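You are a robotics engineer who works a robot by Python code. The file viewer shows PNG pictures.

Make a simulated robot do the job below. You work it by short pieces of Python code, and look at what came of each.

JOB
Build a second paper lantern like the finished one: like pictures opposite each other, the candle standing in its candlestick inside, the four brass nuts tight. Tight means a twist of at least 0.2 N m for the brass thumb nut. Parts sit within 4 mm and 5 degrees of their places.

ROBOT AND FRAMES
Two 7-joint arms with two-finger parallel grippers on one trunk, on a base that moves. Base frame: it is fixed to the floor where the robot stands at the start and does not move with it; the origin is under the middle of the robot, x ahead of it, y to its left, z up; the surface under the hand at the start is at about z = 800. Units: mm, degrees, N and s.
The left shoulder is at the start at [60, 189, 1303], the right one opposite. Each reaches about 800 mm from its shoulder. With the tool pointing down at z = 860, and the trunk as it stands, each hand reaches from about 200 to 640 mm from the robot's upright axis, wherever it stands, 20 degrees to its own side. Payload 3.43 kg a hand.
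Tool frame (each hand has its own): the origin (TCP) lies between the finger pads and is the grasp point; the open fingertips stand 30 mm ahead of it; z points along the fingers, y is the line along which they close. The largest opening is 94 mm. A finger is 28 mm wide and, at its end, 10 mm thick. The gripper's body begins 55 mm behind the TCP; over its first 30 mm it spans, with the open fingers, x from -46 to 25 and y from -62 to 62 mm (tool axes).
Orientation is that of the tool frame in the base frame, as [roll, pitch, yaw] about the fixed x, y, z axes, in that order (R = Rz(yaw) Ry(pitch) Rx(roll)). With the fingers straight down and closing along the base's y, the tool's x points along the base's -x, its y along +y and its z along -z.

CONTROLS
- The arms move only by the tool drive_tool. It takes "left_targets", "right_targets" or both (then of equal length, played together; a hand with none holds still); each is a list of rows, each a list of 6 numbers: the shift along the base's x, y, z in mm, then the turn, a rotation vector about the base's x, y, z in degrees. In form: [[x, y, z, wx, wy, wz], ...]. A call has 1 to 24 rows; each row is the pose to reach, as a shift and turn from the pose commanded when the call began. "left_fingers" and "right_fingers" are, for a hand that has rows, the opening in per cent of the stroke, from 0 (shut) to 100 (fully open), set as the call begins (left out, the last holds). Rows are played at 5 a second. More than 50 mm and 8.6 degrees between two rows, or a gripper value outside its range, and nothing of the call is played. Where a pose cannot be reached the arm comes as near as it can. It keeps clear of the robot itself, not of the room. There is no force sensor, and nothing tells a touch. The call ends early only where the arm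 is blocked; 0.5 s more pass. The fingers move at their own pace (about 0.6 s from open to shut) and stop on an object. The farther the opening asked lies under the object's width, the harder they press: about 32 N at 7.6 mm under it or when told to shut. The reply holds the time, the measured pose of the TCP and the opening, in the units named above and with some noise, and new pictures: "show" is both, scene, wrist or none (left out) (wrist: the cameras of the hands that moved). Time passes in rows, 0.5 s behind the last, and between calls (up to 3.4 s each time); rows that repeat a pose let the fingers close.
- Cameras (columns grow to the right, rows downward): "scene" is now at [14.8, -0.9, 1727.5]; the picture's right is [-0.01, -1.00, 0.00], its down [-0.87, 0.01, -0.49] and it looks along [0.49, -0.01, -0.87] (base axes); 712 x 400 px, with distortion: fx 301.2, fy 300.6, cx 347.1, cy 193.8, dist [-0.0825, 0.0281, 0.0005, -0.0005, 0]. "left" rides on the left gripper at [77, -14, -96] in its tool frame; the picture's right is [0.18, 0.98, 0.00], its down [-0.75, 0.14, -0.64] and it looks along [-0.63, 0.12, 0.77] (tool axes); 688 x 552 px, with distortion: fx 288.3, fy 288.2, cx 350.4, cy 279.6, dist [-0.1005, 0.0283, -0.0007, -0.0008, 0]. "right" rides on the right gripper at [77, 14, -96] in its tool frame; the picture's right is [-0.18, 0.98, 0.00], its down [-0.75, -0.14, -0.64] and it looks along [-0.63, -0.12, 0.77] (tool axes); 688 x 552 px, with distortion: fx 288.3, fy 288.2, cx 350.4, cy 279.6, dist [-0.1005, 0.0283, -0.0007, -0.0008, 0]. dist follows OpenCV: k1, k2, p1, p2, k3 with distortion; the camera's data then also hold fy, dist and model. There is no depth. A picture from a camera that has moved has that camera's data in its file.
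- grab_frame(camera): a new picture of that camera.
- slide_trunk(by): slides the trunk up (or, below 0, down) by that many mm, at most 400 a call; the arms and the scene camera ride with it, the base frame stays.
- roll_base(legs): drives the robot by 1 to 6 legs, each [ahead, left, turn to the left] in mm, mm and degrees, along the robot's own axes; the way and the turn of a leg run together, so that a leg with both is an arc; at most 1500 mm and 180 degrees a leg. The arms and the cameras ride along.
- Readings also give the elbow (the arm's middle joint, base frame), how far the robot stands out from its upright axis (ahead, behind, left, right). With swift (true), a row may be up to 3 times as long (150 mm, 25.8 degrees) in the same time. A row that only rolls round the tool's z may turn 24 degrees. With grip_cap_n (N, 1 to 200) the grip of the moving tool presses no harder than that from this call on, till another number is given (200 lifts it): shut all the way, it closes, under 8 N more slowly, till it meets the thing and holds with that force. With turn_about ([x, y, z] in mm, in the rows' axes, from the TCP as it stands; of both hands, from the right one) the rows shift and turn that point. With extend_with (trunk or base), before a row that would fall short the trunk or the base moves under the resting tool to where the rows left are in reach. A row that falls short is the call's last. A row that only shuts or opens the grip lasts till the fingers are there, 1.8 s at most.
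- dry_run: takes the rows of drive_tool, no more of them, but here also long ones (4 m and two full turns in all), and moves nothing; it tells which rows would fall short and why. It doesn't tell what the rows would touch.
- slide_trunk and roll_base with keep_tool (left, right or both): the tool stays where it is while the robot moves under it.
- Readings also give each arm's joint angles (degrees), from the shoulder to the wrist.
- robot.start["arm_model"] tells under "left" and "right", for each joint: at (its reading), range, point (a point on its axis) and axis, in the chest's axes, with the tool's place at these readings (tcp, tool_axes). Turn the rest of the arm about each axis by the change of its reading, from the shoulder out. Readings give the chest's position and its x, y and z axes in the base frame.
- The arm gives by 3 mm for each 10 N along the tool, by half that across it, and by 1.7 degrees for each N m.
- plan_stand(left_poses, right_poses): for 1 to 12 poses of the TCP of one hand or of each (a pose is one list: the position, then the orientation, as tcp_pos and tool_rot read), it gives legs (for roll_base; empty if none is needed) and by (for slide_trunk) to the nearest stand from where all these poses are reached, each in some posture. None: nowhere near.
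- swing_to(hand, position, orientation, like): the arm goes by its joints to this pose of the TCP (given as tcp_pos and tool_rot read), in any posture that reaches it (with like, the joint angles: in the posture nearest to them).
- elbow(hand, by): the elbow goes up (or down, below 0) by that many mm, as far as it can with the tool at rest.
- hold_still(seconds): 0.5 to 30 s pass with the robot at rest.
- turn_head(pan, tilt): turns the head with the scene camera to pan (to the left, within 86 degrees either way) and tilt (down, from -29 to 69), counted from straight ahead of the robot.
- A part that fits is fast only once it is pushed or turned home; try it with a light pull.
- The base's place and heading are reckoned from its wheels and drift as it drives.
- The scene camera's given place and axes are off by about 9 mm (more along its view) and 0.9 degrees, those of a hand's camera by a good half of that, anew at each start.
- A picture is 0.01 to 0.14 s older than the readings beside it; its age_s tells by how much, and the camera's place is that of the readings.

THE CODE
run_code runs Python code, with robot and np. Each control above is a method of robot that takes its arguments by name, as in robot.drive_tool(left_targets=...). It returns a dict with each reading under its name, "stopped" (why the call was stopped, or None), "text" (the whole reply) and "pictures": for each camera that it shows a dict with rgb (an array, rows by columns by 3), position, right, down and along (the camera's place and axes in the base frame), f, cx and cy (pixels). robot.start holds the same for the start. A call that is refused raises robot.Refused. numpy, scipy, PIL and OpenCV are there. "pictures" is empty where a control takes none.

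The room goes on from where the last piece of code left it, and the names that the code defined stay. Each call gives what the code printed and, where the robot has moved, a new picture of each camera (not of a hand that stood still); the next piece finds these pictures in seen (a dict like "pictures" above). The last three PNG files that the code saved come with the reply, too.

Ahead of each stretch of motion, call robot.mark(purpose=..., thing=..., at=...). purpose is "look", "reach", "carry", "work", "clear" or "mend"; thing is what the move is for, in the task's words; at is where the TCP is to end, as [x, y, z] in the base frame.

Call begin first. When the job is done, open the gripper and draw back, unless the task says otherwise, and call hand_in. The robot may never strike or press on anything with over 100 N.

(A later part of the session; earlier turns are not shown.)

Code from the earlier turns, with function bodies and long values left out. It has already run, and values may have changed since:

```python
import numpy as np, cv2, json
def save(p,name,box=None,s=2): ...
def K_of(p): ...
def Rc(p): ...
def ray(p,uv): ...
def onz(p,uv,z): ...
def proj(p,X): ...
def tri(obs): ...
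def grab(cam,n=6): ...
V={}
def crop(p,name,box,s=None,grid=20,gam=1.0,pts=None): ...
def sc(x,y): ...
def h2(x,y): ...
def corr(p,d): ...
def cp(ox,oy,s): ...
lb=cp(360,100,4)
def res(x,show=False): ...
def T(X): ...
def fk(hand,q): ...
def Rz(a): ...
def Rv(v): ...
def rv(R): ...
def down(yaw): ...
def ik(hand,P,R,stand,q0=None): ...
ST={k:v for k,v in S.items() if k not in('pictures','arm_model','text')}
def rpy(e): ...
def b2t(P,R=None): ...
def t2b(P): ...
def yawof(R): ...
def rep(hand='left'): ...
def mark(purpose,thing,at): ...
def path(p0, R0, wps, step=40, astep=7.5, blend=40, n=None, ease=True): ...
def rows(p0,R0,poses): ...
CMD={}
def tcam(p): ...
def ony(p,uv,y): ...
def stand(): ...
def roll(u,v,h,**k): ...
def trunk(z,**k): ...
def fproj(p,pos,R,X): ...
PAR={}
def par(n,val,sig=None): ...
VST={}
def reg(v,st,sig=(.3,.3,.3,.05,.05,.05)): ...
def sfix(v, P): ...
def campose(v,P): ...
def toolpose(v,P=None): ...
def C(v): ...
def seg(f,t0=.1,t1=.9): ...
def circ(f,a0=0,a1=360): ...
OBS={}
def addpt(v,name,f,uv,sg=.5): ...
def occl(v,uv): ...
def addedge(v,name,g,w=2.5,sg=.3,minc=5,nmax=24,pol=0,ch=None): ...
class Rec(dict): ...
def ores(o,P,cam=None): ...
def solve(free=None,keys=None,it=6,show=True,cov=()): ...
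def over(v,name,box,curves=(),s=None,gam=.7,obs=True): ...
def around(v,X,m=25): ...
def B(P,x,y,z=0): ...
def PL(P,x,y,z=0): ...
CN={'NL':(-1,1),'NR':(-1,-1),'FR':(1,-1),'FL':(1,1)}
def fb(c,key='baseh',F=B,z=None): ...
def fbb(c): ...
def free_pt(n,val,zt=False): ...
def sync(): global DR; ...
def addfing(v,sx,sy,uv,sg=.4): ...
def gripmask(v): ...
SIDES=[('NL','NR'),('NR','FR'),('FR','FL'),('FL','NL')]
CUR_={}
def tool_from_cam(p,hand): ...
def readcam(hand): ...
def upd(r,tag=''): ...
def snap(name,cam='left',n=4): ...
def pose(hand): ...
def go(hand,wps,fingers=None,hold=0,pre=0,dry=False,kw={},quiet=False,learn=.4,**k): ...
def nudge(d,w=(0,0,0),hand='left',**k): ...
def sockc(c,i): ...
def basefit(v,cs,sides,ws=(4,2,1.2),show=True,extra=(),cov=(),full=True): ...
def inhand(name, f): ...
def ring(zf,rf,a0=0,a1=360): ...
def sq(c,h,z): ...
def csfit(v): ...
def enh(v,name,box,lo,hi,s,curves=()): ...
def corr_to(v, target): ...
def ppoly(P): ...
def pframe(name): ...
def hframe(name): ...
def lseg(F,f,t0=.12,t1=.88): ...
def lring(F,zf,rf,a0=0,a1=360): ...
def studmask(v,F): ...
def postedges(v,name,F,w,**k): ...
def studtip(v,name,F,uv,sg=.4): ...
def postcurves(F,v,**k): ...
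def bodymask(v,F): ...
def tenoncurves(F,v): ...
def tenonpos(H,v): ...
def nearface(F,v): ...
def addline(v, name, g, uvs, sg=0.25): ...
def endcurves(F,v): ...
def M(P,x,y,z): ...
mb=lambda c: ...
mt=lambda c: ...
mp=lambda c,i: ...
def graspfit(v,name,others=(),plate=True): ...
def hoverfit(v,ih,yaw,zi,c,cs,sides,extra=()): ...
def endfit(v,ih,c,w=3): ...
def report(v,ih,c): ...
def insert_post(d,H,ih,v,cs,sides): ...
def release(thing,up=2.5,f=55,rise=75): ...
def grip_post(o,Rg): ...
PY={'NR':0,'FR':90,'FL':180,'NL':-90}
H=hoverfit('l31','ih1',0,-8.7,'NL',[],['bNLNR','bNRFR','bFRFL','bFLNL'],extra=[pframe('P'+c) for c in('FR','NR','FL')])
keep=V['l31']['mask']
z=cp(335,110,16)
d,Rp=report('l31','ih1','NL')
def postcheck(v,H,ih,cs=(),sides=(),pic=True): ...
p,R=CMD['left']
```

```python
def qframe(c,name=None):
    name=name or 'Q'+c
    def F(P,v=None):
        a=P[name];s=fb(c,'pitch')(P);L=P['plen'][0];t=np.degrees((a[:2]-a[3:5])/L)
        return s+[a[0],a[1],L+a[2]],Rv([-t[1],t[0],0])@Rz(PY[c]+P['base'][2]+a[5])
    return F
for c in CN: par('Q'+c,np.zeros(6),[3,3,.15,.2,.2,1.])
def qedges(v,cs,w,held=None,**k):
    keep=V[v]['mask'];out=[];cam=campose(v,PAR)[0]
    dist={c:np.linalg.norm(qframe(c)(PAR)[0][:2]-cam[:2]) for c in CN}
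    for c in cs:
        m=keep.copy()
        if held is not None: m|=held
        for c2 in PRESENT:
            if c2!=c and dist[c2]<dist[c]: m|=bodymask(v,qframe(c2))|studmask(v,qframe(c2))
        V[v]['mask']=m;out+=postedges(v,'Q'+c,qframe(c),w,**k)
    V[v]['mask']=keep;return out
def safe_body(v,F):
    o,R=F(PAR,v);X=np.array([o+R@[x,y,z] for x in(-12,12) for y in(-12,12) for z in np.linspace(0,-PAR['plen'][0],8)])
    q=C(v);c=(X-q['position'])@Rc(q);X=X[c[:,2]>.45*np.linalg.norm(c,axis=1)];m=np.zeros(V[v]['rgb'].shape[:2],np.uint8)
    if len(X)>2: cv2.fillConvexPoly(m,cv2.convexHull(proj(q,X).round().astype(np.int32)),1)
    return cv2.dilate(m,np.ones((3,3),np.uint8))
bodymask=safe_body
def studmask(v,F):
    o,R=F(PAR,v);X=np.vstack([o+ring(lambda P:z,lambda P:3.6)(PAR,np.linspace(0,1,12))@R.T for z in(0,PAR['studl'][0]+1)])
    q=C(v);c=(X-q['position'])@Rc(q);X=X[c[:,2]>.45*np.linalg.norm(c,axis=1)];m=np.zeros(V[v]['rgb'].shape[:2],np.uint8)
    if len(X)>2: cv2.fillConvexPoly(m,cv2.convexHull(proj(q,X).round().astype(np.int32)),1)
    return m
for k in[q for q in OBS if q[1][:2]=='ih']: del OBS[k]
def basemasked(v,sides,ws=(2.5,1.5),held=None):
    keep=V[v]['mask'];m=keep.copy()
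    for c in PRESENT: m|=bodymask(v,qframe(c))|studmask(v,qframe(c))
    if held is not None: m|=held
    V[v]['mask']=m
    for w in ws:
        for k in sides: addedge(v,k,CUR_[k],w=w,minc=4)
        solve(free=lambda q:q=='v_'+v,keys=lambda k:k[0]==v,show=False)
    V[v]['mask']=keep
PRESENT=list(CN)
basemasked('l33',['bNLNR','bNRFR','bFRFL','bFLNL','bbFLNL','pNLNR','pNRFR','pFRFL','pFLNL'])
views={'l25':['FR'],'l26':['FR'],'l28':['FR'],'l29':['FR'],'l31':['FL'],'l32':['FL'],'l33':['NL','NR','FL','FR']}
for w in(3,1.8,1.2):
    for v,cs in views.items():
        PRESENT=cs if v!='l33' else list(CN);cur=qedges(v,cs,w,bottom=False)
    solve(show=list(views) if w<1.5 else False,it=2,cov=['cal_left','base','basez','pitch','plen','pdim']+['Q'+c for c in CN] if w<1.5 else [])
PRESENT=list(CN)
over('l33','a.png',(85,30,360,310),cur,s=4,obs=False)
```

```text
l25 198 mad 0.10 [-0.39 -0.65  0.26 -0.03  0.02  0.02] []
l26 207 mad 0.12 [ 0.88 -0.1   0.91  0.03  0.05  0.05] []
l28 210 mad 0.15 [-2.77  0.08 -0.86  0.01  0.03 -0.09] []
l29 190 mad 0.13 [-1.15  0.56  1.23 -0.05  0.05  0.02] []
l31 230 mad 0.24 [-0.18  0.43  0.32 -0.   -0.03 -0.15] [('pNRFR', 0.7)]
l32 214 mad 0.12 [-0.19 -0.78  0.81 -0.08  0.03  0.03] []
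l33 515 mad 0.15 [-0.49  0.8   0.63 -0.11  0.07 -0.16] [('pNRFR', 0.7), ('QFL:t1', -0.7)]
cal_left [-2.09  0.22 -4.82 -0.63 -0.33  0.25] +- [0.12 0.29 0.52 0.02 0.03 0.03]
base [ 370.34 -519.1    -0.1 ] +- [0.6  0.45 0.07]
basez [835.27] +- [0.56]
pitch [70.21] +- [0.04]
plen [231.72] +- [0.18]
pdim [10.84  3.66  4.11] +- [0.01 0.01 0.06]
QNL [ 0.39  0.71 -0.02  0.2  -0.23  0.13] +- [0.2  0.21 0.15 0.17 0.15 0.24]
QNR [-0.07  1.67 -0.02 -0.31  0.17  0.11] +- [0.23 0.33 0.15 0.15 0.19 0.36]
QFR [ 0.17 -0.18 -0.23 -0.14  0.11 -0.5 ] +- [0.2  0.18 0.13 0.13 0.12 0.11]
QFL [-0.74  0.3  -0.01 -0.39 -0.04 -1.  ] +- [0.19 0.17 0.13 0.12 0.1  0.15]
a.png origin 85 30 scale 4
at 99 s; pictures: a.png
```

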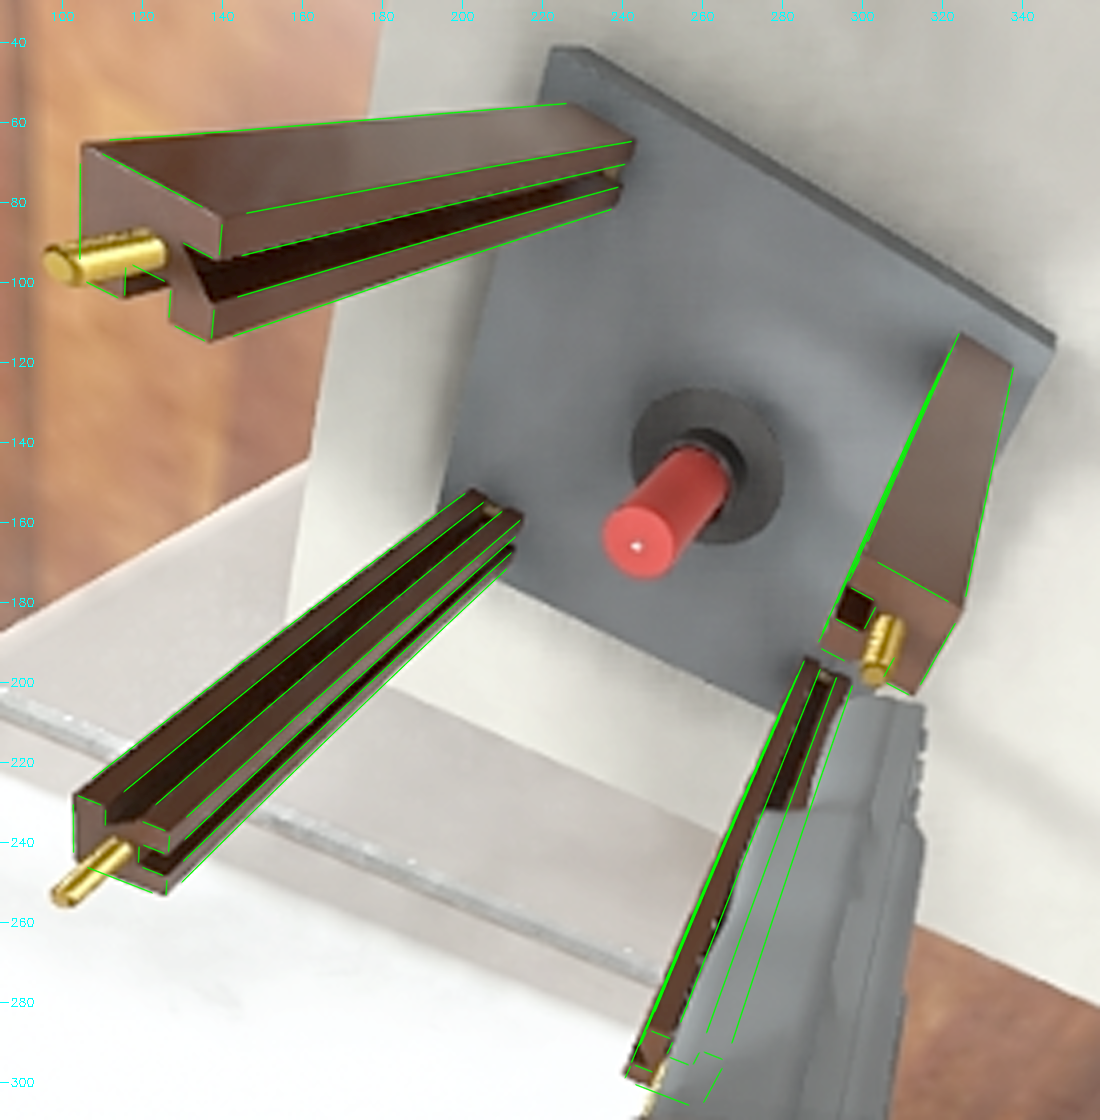

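```python
par('pdm',[65,2.9,193.],[2,.5,3]);par('rdm',[65,2.9,38.],[2,.5,2])
def sframe(name):
    def F(P,v=None):
        a=P[name];return a[:3],Rv([a[3],a[4],0])@Rz(a[5])
    return F
def slabcurves(F,v,dim,vert=(.03,.8),bottom=False):
    # local x along the length, y through the thickness, origin at the middle of the top face
    o,R=F(PAR,v);c=R.T@(campose(v,PAR)[0]-o);out={};q=[(-1,-1),(1,-1),(1,1),(-1,1)];D=PAR[dim]
    pt=lambda P,i,z:np.array([q[i%4][0]*P[dim][0],q[i%4][1]*P[dim][1],-z*P[dim][2]])
    vis=[c[1]<-D[1],c[0]>D[0],c[1]>D[1],c[0]<-D[0]]
    for i in range(4):
        if c[2]>0: out['t%d'%i]=lseg(F,lambda P,i=i:(pt(P,i,0),pt(P,i+1,0)),*((.04,.96) if i%2==0 else (.25,.75)))
        if vert and (vis[i] or vis[i-1]): out['v%d'%i]=lseg(F,lambda P,i=i:(pt(P,i,0),pt(P,i,1)),*vert)
        if bottom and vis[i]: out['b%d'%i]=lseg(F,lambda P,i=i:(pt(P,i,1),pt(P,i+1,1)),*((.04,.96) if i%2==0 else (.25,.75)))
    return out
def slabmask(v,F,dim,g=1.):
    o,R=F(PAR,v);D=PAR[dim];X=np.array([o+R@[x,y,z] for x in np.linspace(-D[0]-g,D[0]+g,9) for y in(-D[1]-g,D[1]+g) for z in np.linspace(g,-D[2]-g,9)])
    q=C(v);c=(X-q['position'])@Rc(q);X=X[c[:,2]>.45*np.linalg.norm(c,axis=1)];m=np.zeros(V[v]['rgb'].shape[:2],np.uint8)
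    if len(X)>2: cv2.fillConvexPoly(m,cv2.convexHull(proj(q,X).round().astype(np.int32)),1)
    return cv2.dilate(m,np.ones((3,3),np.uint8))
def slabedges(v,name,F,dim,w,block=None,skip=(),**k):
    for key in[q for q in OBS if q[0]==v and q[1].startswith(name+':')]: del OBS[key]
    keep=V[v]['mask']
    if block is not None: V[v]['mask']=keep|block
    cs={n:g for n,g in slabcurves(F,v,dim,**k).items() if n not in skip}
    for n,g in cs.items(): addedge(v,name+':'+n,g,w=w,minc=3,nmax=18)
    V[v]['mask']=keep;return list(cs.values())
l0c=C('l0');print(PAR['p1tr'],PAR['p1tl'],PAR['p4tr'])
z=PAR['p1tr'][2];print(onz(l0c,[lb(221,403),lb(808,386),lb(932,384),lb(176,853),lb(714,826),lb(1120,808)],z))
for z in(840,845): print(onz(l0c,[lb(112,757),lb(646,739),lb(110,856),lb(690,838)],z))
crop(V['l1'],'a.png',(370,205,540,305),8,gam=.6,grid=10);crop(V['l30'],'b.png',(385,0,688,150),4,gam=.6,grid=10)
```

```text
[477.13 115.21 998.78] [476.72 244.28 999.33] [ 610.59  270.48 1003.21]
[[477.16 115.26 998.78]
 [476.95 244.69 998.78]
 [477.11 273.59 998.78]
 [616.33 114.54 998.78]
 [615.41 274.53 998.78]
 [616.6  404.71 998.78]]
[[723.7  114.34 840.  ]
 [726.52 363.01 840.  ]
 [789.74 115.39 840.  ]
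 [795.9  409.98 840.  ]]
[[719.1  113.72 845.  ]
 [721.89 359.17 845.  ]
 [784.28 114.76 845.  ]
 [790.36 405.53 845.  ]]
a.png origin 370 205 scale 8
b.png origin 385 0 scale 4
at 99 s; pictures: a.png, b.png
```

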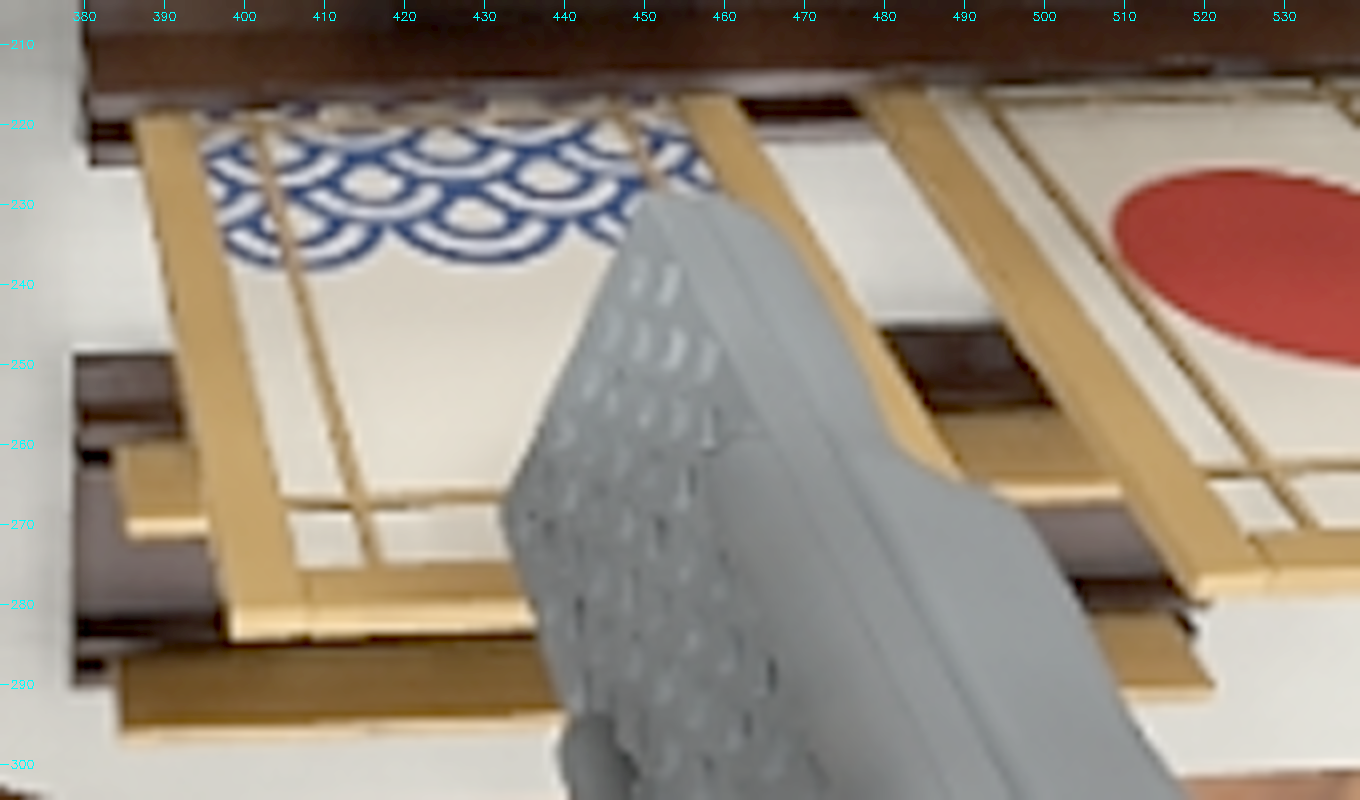

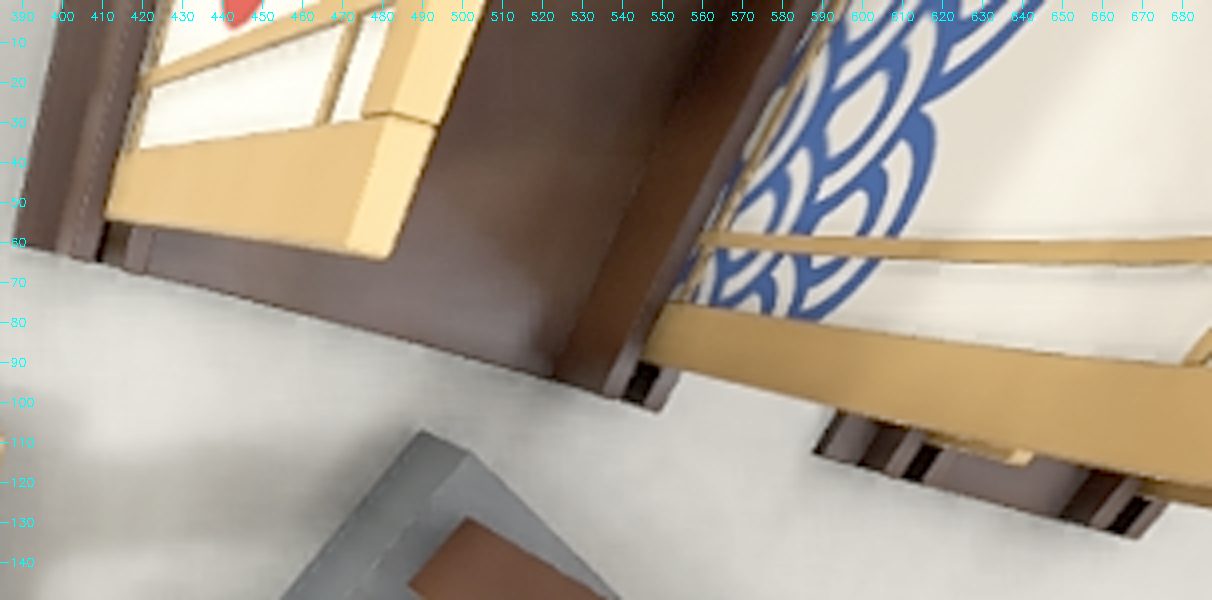

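```python
sync()
for P,y in [([783,340,862],90),([717,340,862],90),([371,-449,1155],0),([371,-449,1040],0),([301,-519,1155],-90),([441,-519,1155],-90),([441,-519,1040],-90)]:
    print(P,y,[(z,)+ik('left',P,down(y),(174,-91,-45,z)) for z in(1256,1360)])
mark('reach','rail',[783,340,862])
r_=roll(174,-91,-45)
par('st_2',PAR['st_1'].copy(),[6,6,.8]);CUR='2';sync()
snap('l34');snap('s34','scene');print(ST['stands out'])
```

```text
[783, 340, 862] 90 [(1256, np.float64(0.0), array([83., 95., -4., 37., -0., 52., 52.])), (1360, np.float64(25.6), array([ 83., 118., -12.,  20.,  -0.,  52.,  52.]))]
[717, 340, 862] 90 [(1256, np.float64(0.0), array([88., 78.,  8., 59., -0., 35., 47.])), (1360, np.float64(0.0), array([ 88., 103.,   0.,  37.,  -0.,  40.,  47.]))]
[371, -449, 1155] 0 [(1256, np.float64(0.0), array([-42.,  29.,  14.,  82.,   0.,  55.,  87.])), (1360, np.float64(0.0), array([-42.,  37.,  20.,  82.,   0.,  41.,  87.]))]
[371, -449, 1040] 0 [(1256, np.float64(0.0), array([-42.,  39.,  21.,  82.,   0.,  39.,  87.])), (1360, np.float64(0.0), array([-42.,  52.,  24.,  75.,   0.,  29.,  87.]))]
[301, -519, 1155] -90 [(1256, np.float64(24.1), array([-50.,  51., -12.,  83.,   0.,  55.,   5.])), (1360, np.float64(0.0), array([-50.,  58.,   1.,  69.,   0.,  52.,   5.]))]
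[441, -519, 1155] -90 [(1256, np.float64(26.7), array([-35.,  51., -12.,  82.,   0.,  55., -10.])), (1360, np.float64(0.0), array([-35.,  59.,   0.,  67.,   0.,  53., -10.]))]
[441, -519, 1040] -90 [(1256, np.float64(0.0), array([-35.,  60.,   1.,  67.,   0.,  52., -10.])), (1360, np.float64(0.0), array([-35.,  72.,   4.,  59.,   0.,  45., -10.]))]
leg [-104.3, 241.0, 0.03]
stand [167.27 -93.9  -45.23]
left t=101.1 pos [ 562.77 -178.9  1185.3 ] yaw -69.76 zaxis [-0.12 -0.03] w 42.6 q [6.3, -3.5, 19.3, 119.4, 0.1, 44.8, -30.9] chest z 1257.1
[389.0, 253.0, 274.0, 552.0]
at 101 s; pictures: scene, right, left
```

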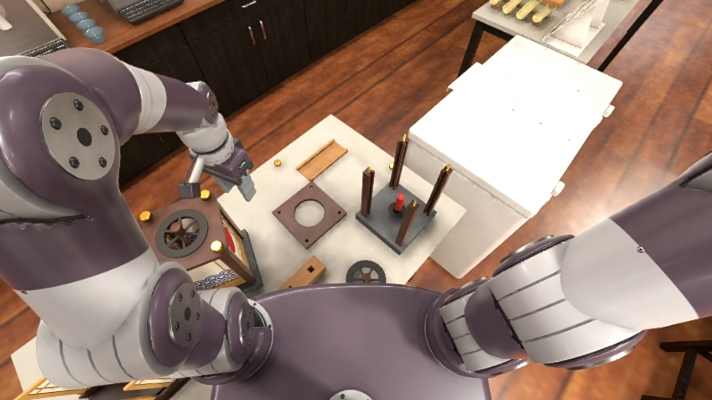

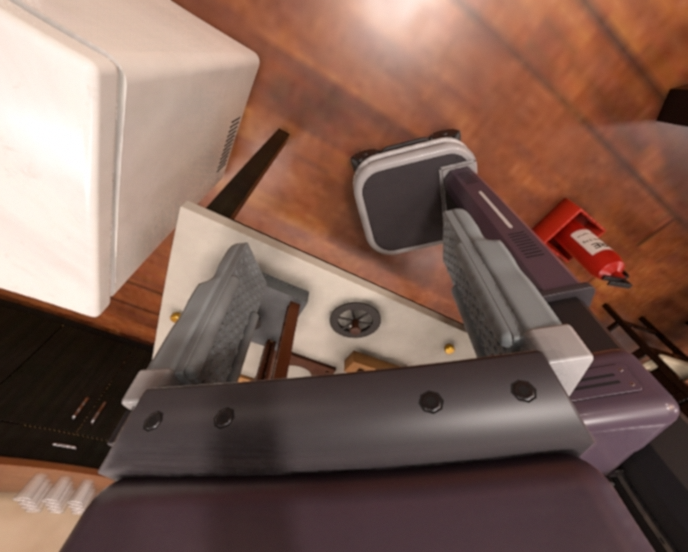

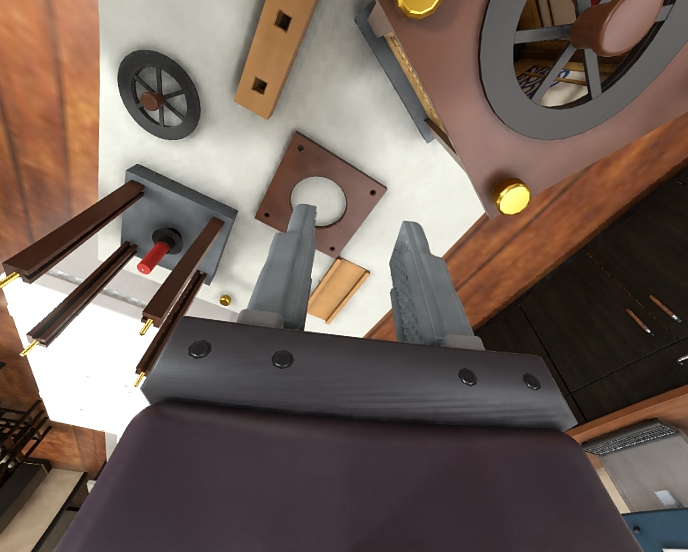

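```python
def locate(v,sides,posts=(),ws=(6,3,1.5),held=None,free=(),st=True):
    keep=V[v]['mask'];fr={'v_'+v,*free}|({'st_'+VST[v]} if st else set())
    for n,w in enumerate(ws):
        m=keep.copy()
        for c in PRESENT: m|=bodymask(v,qframe(c))|studmask(v,qframe(c))
        if held is not None: m|=held
        V[v]['mask']=m
        for k in sides: addedge(v,k,CUR_[k],w=w,minc=4)
        V[v]['mask']=keep;cur=qedges(v,posts,min(w,3),held=held,bottom=False) if posts and (n>0 or not sides) else []
        solve(free=lambda q:q in fr,keys=lambda k:k[0]==v,show=n==len(ws)-1,cov=['st_'+VST[v]]+list(free) if n==len(ws)-1 else [])
    return cur+[CUR_[k] for k in sides]
PS=['pNLNR','pNRFR','pFRFL','pFLNL'];BS=['bNLNR','bNRFR','bFRFL','bFLNL']
over('l34','b.png',(0,110,400,400),[CUR_[k] for k in PS+BS],s=3,obs=False)
addpt('l34','pFL',fb('FL','pitch',PL),(372.7,192.3),1);addpt('l34','pNL',fb('NL','pitch',PL),(300.3,148.3),1);addpt('l34','pFR',fb('FR','pitch',PL),(332,248),1);addpt('l34','pNR',fb('NR','pitch',PL),(267,215),1)
solve(free=lambda q:q=='st_2',keys=lambda k:k[0]=='l34',cov=['st_2'])
cur=locate('l34',PS+BS+['bbFLNL'],list(CN),ws=(2.5,2,1.3))
over('l34','a.png',(0,110,400,400),cur,s=3,obs=False);sync();print(stand())
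```

```text
b.png origin 0 110 scale 3
l34 8 mad 0.39 [0. 0. 0. 0. 0. 0.] []
st_2 [1.49 1.6  0.55] +- [1.83 1.93 0.44]
l34 403 mad 0.21 [-0.   -0.    0.38  0.01 -0.01  0.  ] [('pNL', -0.7), ('pNR', -0.6), ('pFLNL', -1.7), ('bFRFL', -1.3), ('QNL:t6', 0.9), ('QNR:t1', 0.9), ('QNR:v2', -1.1), ('QFL:v11', -1.0)]
st_2 [1.97 2.41 0.51] +- [0.67 0.62 0.07]
a.png origin 0 110 scale 3
(np.float64(166.9219367017202), np.float64(-94.3831815418779), np.float64(-45.19072334476002))
at 101 s; pictures: b.png, a.png
```

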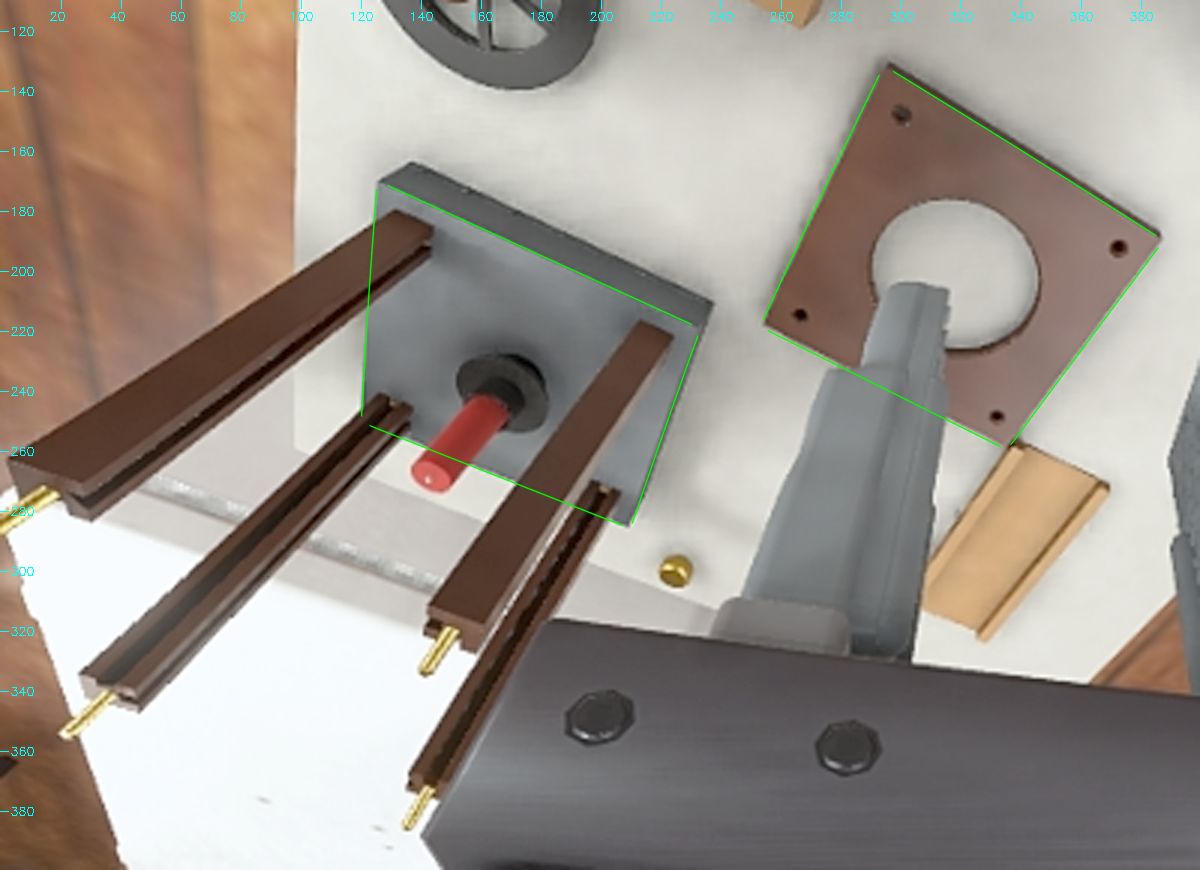

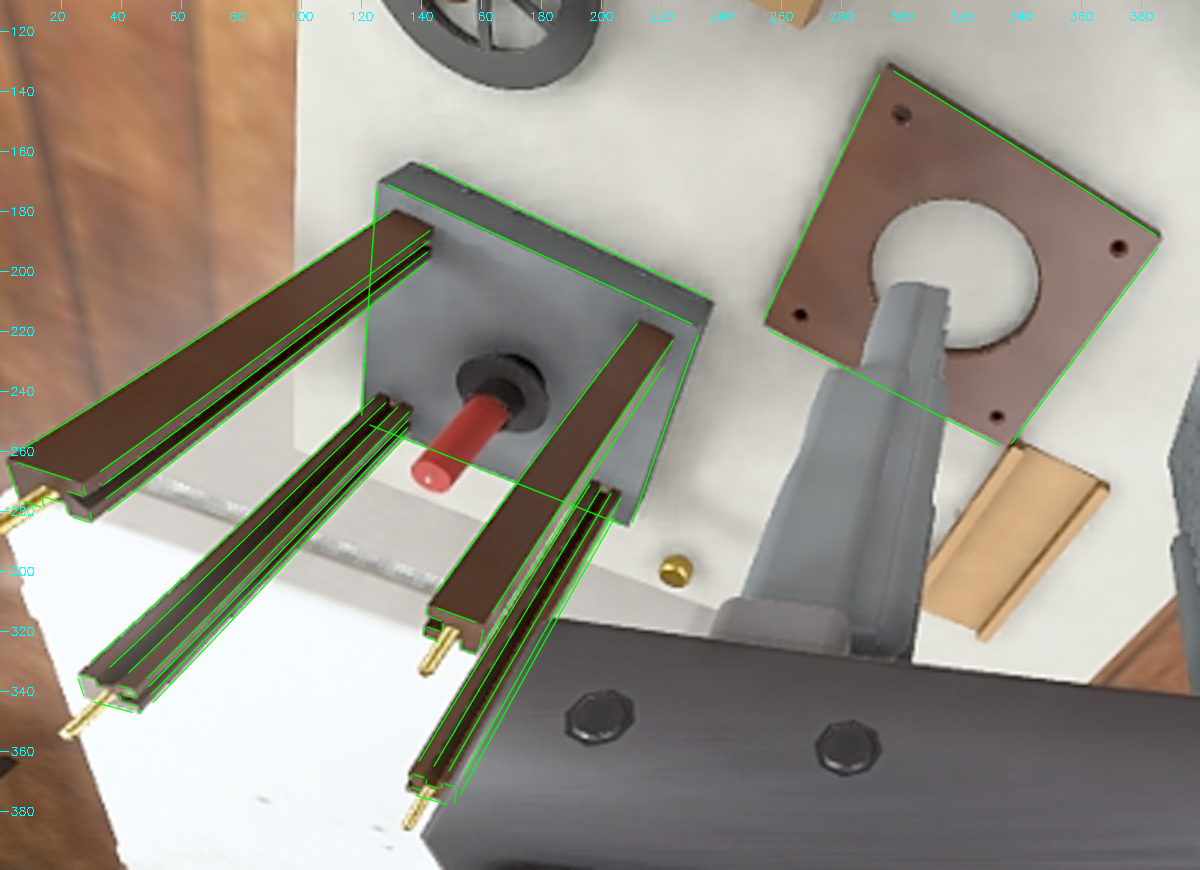

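```python
CMD['left']=pose('left')
wp=[([655,-28,1182],down(-10)),([745,230,1120],down(70)),([783,338,930],down(90)),([783,338,861],down(90))]
go('left',wp,dry=True)
go('left',wp[:1],fingers=32)
snap('l35');crop(V['l35'],'a.png',(240,0,480,240),4,gam=.5,grid=20)
```

```text
every row is in reach 14
left t=104.1 pos [ 652.91  -28.22 1183.23] yaw -10.10 zaxis [ 0.04 -0.34] w 30.3 q [40.6, 1.6, 19.0, 113.5, 0.4, 45.8, -5.8] chest z 1257.1
   off cmd [-2.09 -0.22  1.23] [-0.34 -0.04 -0.1 ]
a.png origin 240 0 scale 4
at 104 s; pictures: scene, left, a.png
```

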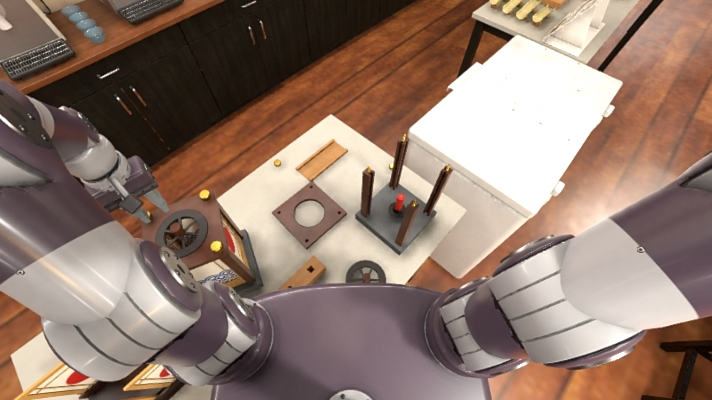

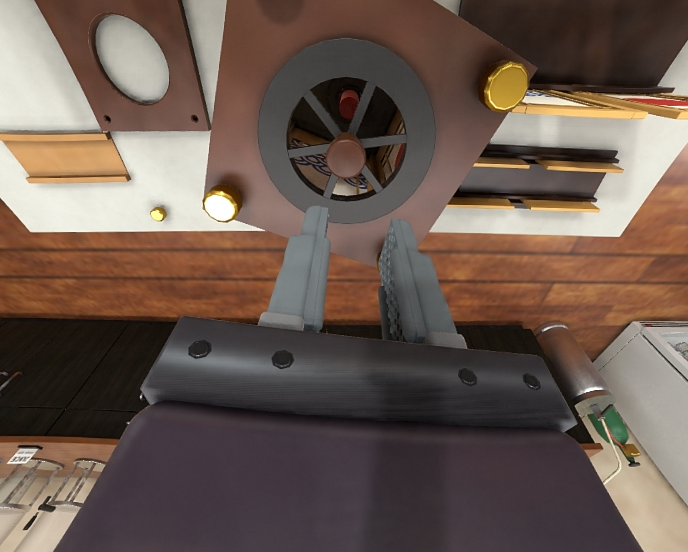

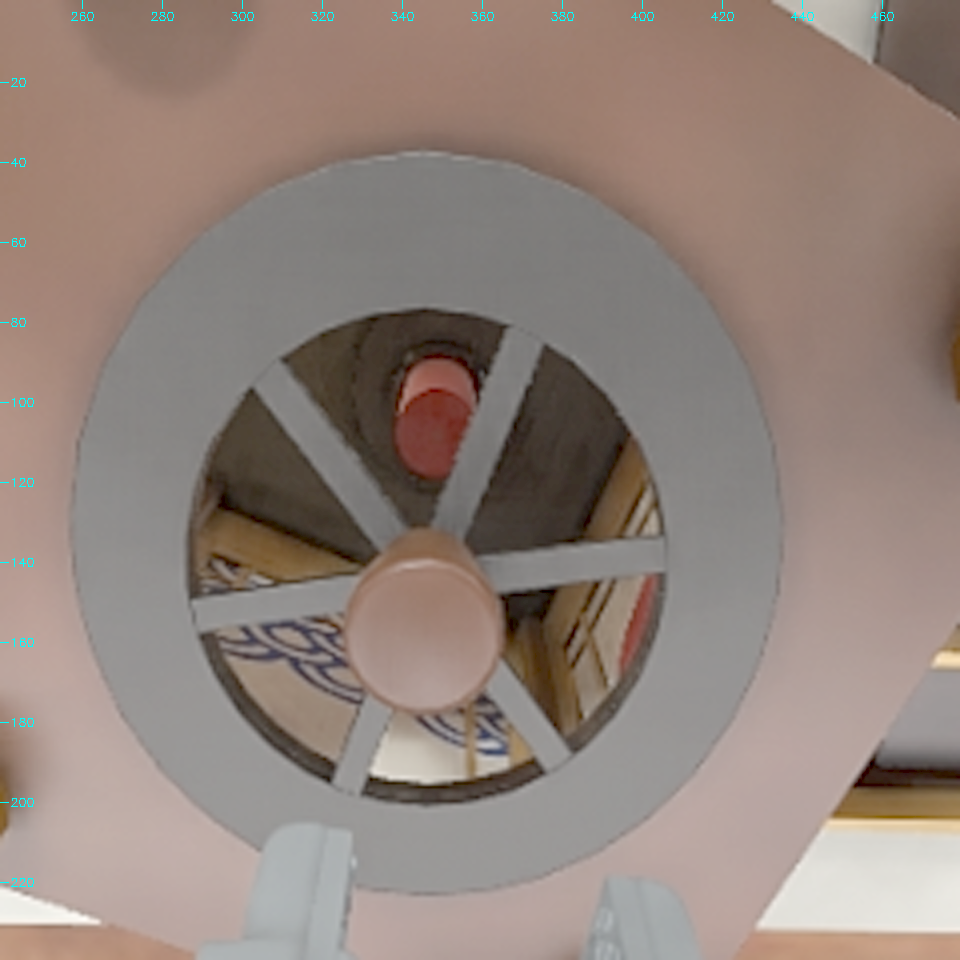

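```python
for a,b in SIDES: CUR_['m'+a+b]=seg(lambda P,a=a,b=b:(mp(a,1)(P),mp(b,1)(P)),.02,.98)
par('mlid',[56.,1082.,37.]);par('mknob',[10.5,1110.]);par('mcand',[937.5]);par('mnut',[12.5,1093.])
CUR_['mlo']=circ(lambda P:(M(P,0,0,P['mlid'][1]),P['mlid'][0]));CUR_['mli']=circ(lambda P:(M(P,0,0,P['mlid'][1]),P['mlid'][2]),100,250)
CUR_['mk']=circ(lambda P:(M(P,0,0,P['mknob'][1]),P['mknob'][0]),-90,80)
CUR_['mc']=circ(lambda P:(M(P,0,0,P['mcand'][0]),P['candr'][0]),-200,30)
for w in(7,3,1.5):
    for k in['mNLNR','mNRFR','mFRFL','mFLNL','pFRFL','pFLNL']:
        if k[0]=='m' or w<5: addedge('l35',k,CUR_[k],w=w if k[0]=='m' else min(w,1.5))
    addedge('l34','mNRFR',CUR_['mNRFR'],w=min(w,3));addedge('l34','mFRFL',CUR_['mFRFL'],w=min(w,3))
    for v in('l35','l34'): addedge(v,'mlo',CUR_['mlo'],w=w+2)
    solve(free=lambda q:q in('v_l35','mlid','st_2','v_l34'),keys=lambda k:k[0] in('l34','l35'),show=w<2,cov=['st_2','mlid'] if w<2 else [])
for w in(4,1.5):
    for k in('mli','mk','mc'): addedge('l35',k,CUR_[k],w=w if k!='mc' else 2.5,ch=[1,-1,0] if k=='mc' and 0 else None)
    solve(free=lambda q:q in('mlid','mknob','mcand'),keys=lambda k:k[0] in('l34','l35'),show=False,cov=['mlid','mknob','mcand'])
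over('l35','a.png',(315,75,385,185),[CUR_[k] for k in('mli','mk','mc')]+[circ(lambda P:(M(P,0,0,859.2),27.5))],s=8,gam=.4)
over('l35','b.png',(190,0,640,270),[CUR_[k] for k in['mNLNR','mNRFR','mFRFL','mFLNL','mlo']]+[circ(lambda P,c=c:(M(P,CN[c][0]*70,CN[c][1]*70,1093),12.5)) for c in CN],s=3,obs=False)
crop(V['l35'],'c.png',(440,135,635,225),7,gam=.7,grid=10)
```

```text
l34 442 mad 0.22 [-0.17 -0.22  1.21  0.09  0.    0.03] [('pNL', -1.1), ('pFR', 0.2), ('pNR', -0.8), ('pNLNR', 1.0), ('pFLNL', -1.8), ('bFRFL', -1.4), ('QNL:t6', 0.9), ('QNR:t1', 1.0), ('QNR:v2', -1.0), ('QFL:v11', -1.2)]
l35 118 mad 0.19 [ 0.18  0.23  0.9   0.02  0.08 -0.03] []
st_2 [2.37 3.07 0.35] +- [0.53 0.44 0.05]
mlid [  59.26 1083.65   37.  ] +- [   0.08    0.25 1000.  ]
mlid [  59.25 1083.7    37.88] +- [0.07 0.2  0.15]
mknob [  11.22 1109.92] +- [0.3  1.01]
mcand [935.08] +- [1.07]
mlid [  59.24 1083.71   38.02] +- [0.07 0.2  0.12]
mknob [  11.23 1109.89] +- [0.27 0.9 ]
mcand [934.95] +- [1.06]
a.png origin 315 75 scale 8
b.png origin 190 0 scale 3
c.png origin 440 135 scale 7
at 104 s; pictures: a.png, b.png, c.png
```

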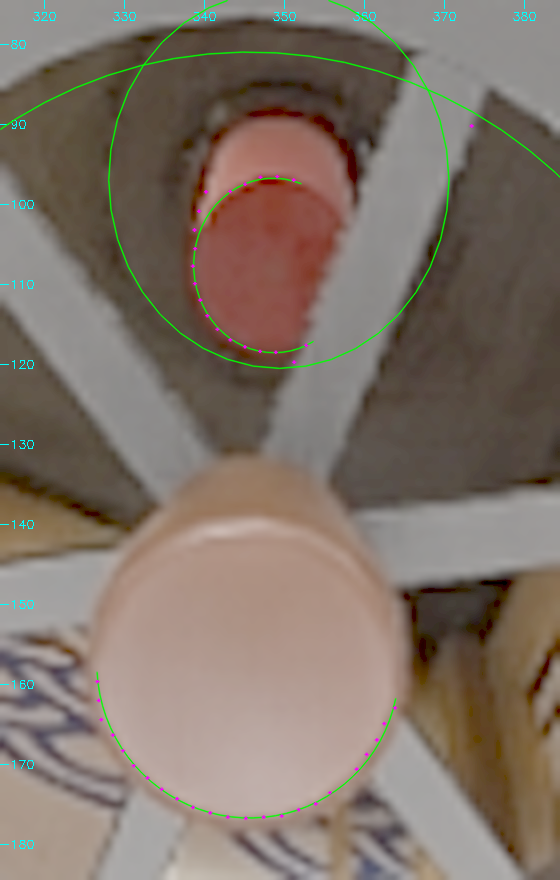

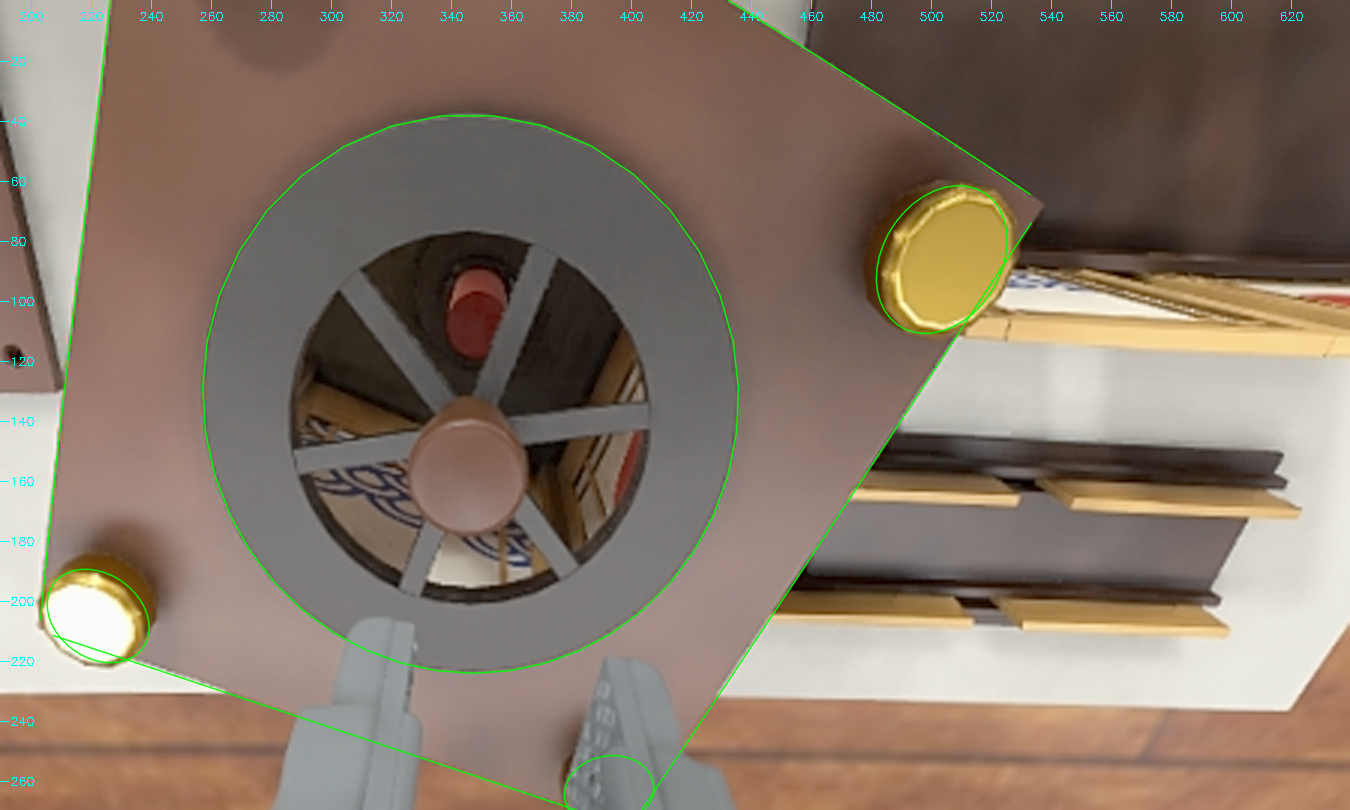

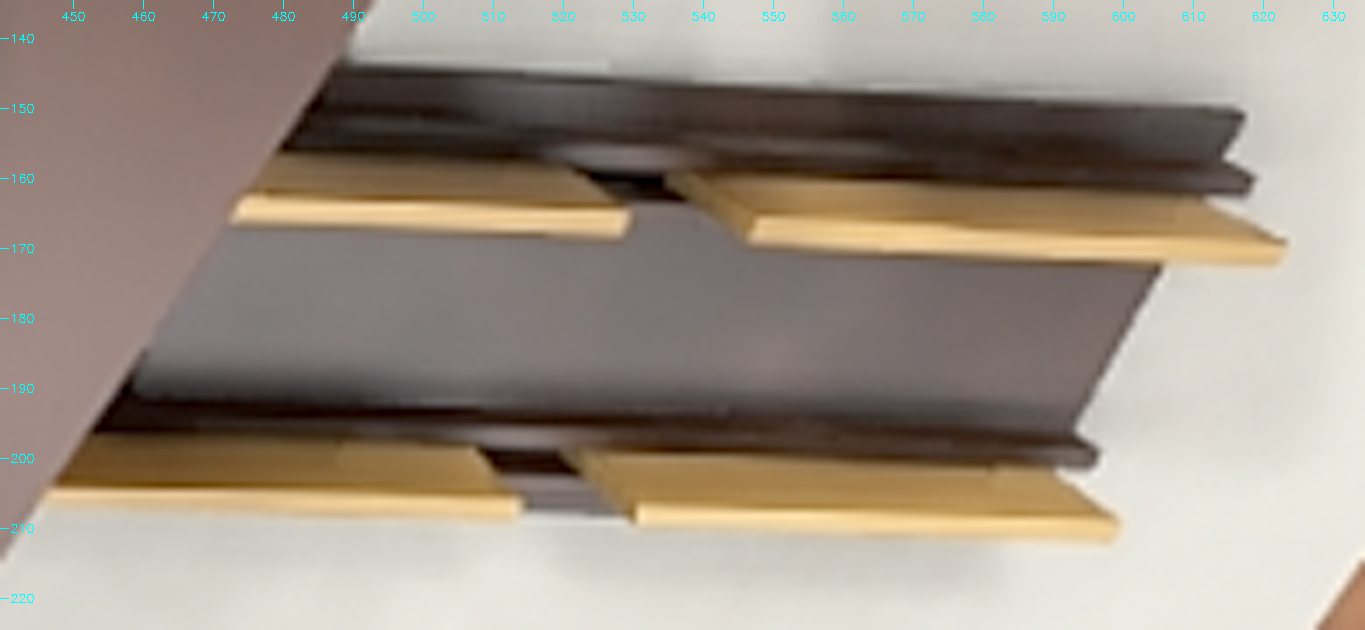

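```python
z5=cp(440,135,7)
print(onz(C('l35'),[z5(637,524),z5(1116,541),z5(748,242),z5(1283,263),z5(628,239),z5(520,521)],846))
for n,(u,v_) in dict(FL=(782,339),NL=(717,339),FR=(782,179),NR=(717,179)).items(): par('R'+n,[u,v_,846,0,0,90],[10,10,10,.3,2,.5])
corner=lambda n,sx,sy:(lambda P:(lambda o,R:o+R@[sx*P['rdm'][0],sy*P['rdm'][1],0])(*sframe(n)(P)))
addpt('l35','rFLa',corner('RFL',-1,-1),z5(637,524));addpt('l35','rFLb',corner('RFL',1,-1),z5(1116,541));addpt('l35','rNLa',corner('RNL',-1,-1),z5(748,242));addpt('l35','rNLb',corner('RNL',1,-1),z5(1283,263))
addpt('l35','rNRb',corner('RNR',1,-1),z5(628,239));addpt('l35','rFRb',corner('RFR',1,-1),z5(520,521))
z1=cp(370,205,8)
addpt('l0','rFLb',corner('RFL',1,-1),lb(690,838));addpt('l1','rFLb',corner('RFL',1,-1),z1(1214,697));addpt('l0','rFRa',corner('RFR',-1,-1),lb(110,856));addpt('l0','rNRa',corner('RNR',-1,-1),lb(112,757));addpt('l1','rNRa',corner('RNR',-1,-1),z1(128,535));addpt('l1','rFRa',corner('RFR',-1,-1),z1(122,738))
addpt('l30','rNRa',corner('RNR',-1,-1),cp(385,0,4)(1028,465))
solve(free=lambda n:n in('RFL','RNL','RFR','RNR'),keys=lambda k:k[1][:2] in('rF','rN'),cov=['RFL','RNL','RFR','RNR'])
sync();a=PAR['RFL']
go('left',[([745,230,1120],down(70)),([a[0],a[1]-2,925],down(90))],step=42,blend=50)
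snap('l36')
```

```text
[[789.54 275.54 846.  ]
 [790.31 404.85 846.  ]
 [719.68 274.66 846.  ]
 [719.68 405.94 846.  ]
 [720.13 246.22 846.  ]
 [789.62 245.24 846.  ]]
l35 12 mad 0.12 [ 0.18  0.23  0.9   0.02  0.08 -0.03] [('rFRb', -0.8)]
l0 6 mad 0.17 [-0.69 -0.4   0.08  0.03 -0.03  0.02] []
l1 6 mad 0.15 [ 0.86  0.7   0.52 -0.12  0.04 -0.02] []
l30 2 mad 0.07 [-0.13 -0.01 -0.24  0.05  0.06 -0.03] []
RFL [787.78 341.49 844.2   -0.03   0.01  89.85] +- [1.31 1.63 1.94 0.28 2.   0.36]
RNL [715.69 337.54 849.26   0.02  -0.01  90.03] +- [1.37 3.29 3.92 0.29 2.   0.35]
RFR [784.77 180.1  844.09   0.09  -0.01  89.77] +- [1.68 0.83 1.87 0.29 2.   0.47]
RNR [715.42 179.66 846.52   0.12  -0.03  89.7 ] +- [1.08 0.36 1.41 0.29 2.   0.44]
left t=108.3 pos [788.04 339.43 924.26] yaw 89.92 zaxis [-0.09 -0.05] w 30.3 q [82.7, 81.0, 4.8, 39.6, -0.1, 54.7, 52.6] chest z 1255.9
   off cmd [ 0.26 -0.06 -0.74] [-0.05  0.09 -0.08]
at 108 s; pictures: scene, left
```

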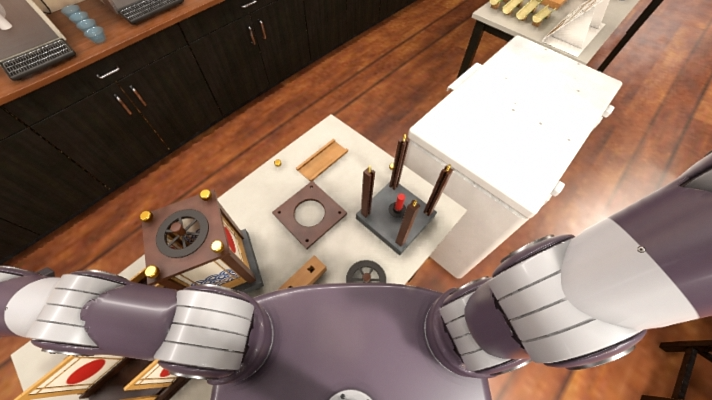

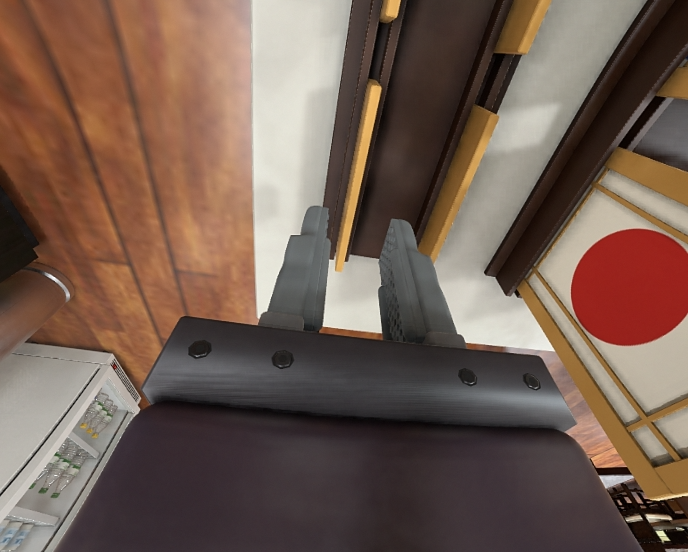

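```python
crop(V['l36'],'a.png',(345,0,415,110),9,gam=.8,grid=10);crop(V['l36'],'b.png',(460,20,560,140),8,gam=.8,grid=10)
over('l36','c.png',(310,0,560,290),sum([list(slabcurves(sframe(n),'l36','rdm',vert=(0,.6)).values()) for n in('RFL','RNL','RFR','RNR')],[]),s=3,obs=False)
```

```text
a.png origin 345 0 scale 9
b.png origin 460 20 scale 8
c.png origin 310 0 scale 3
at 108 s; pictures: a.png, b.png, c.png
```

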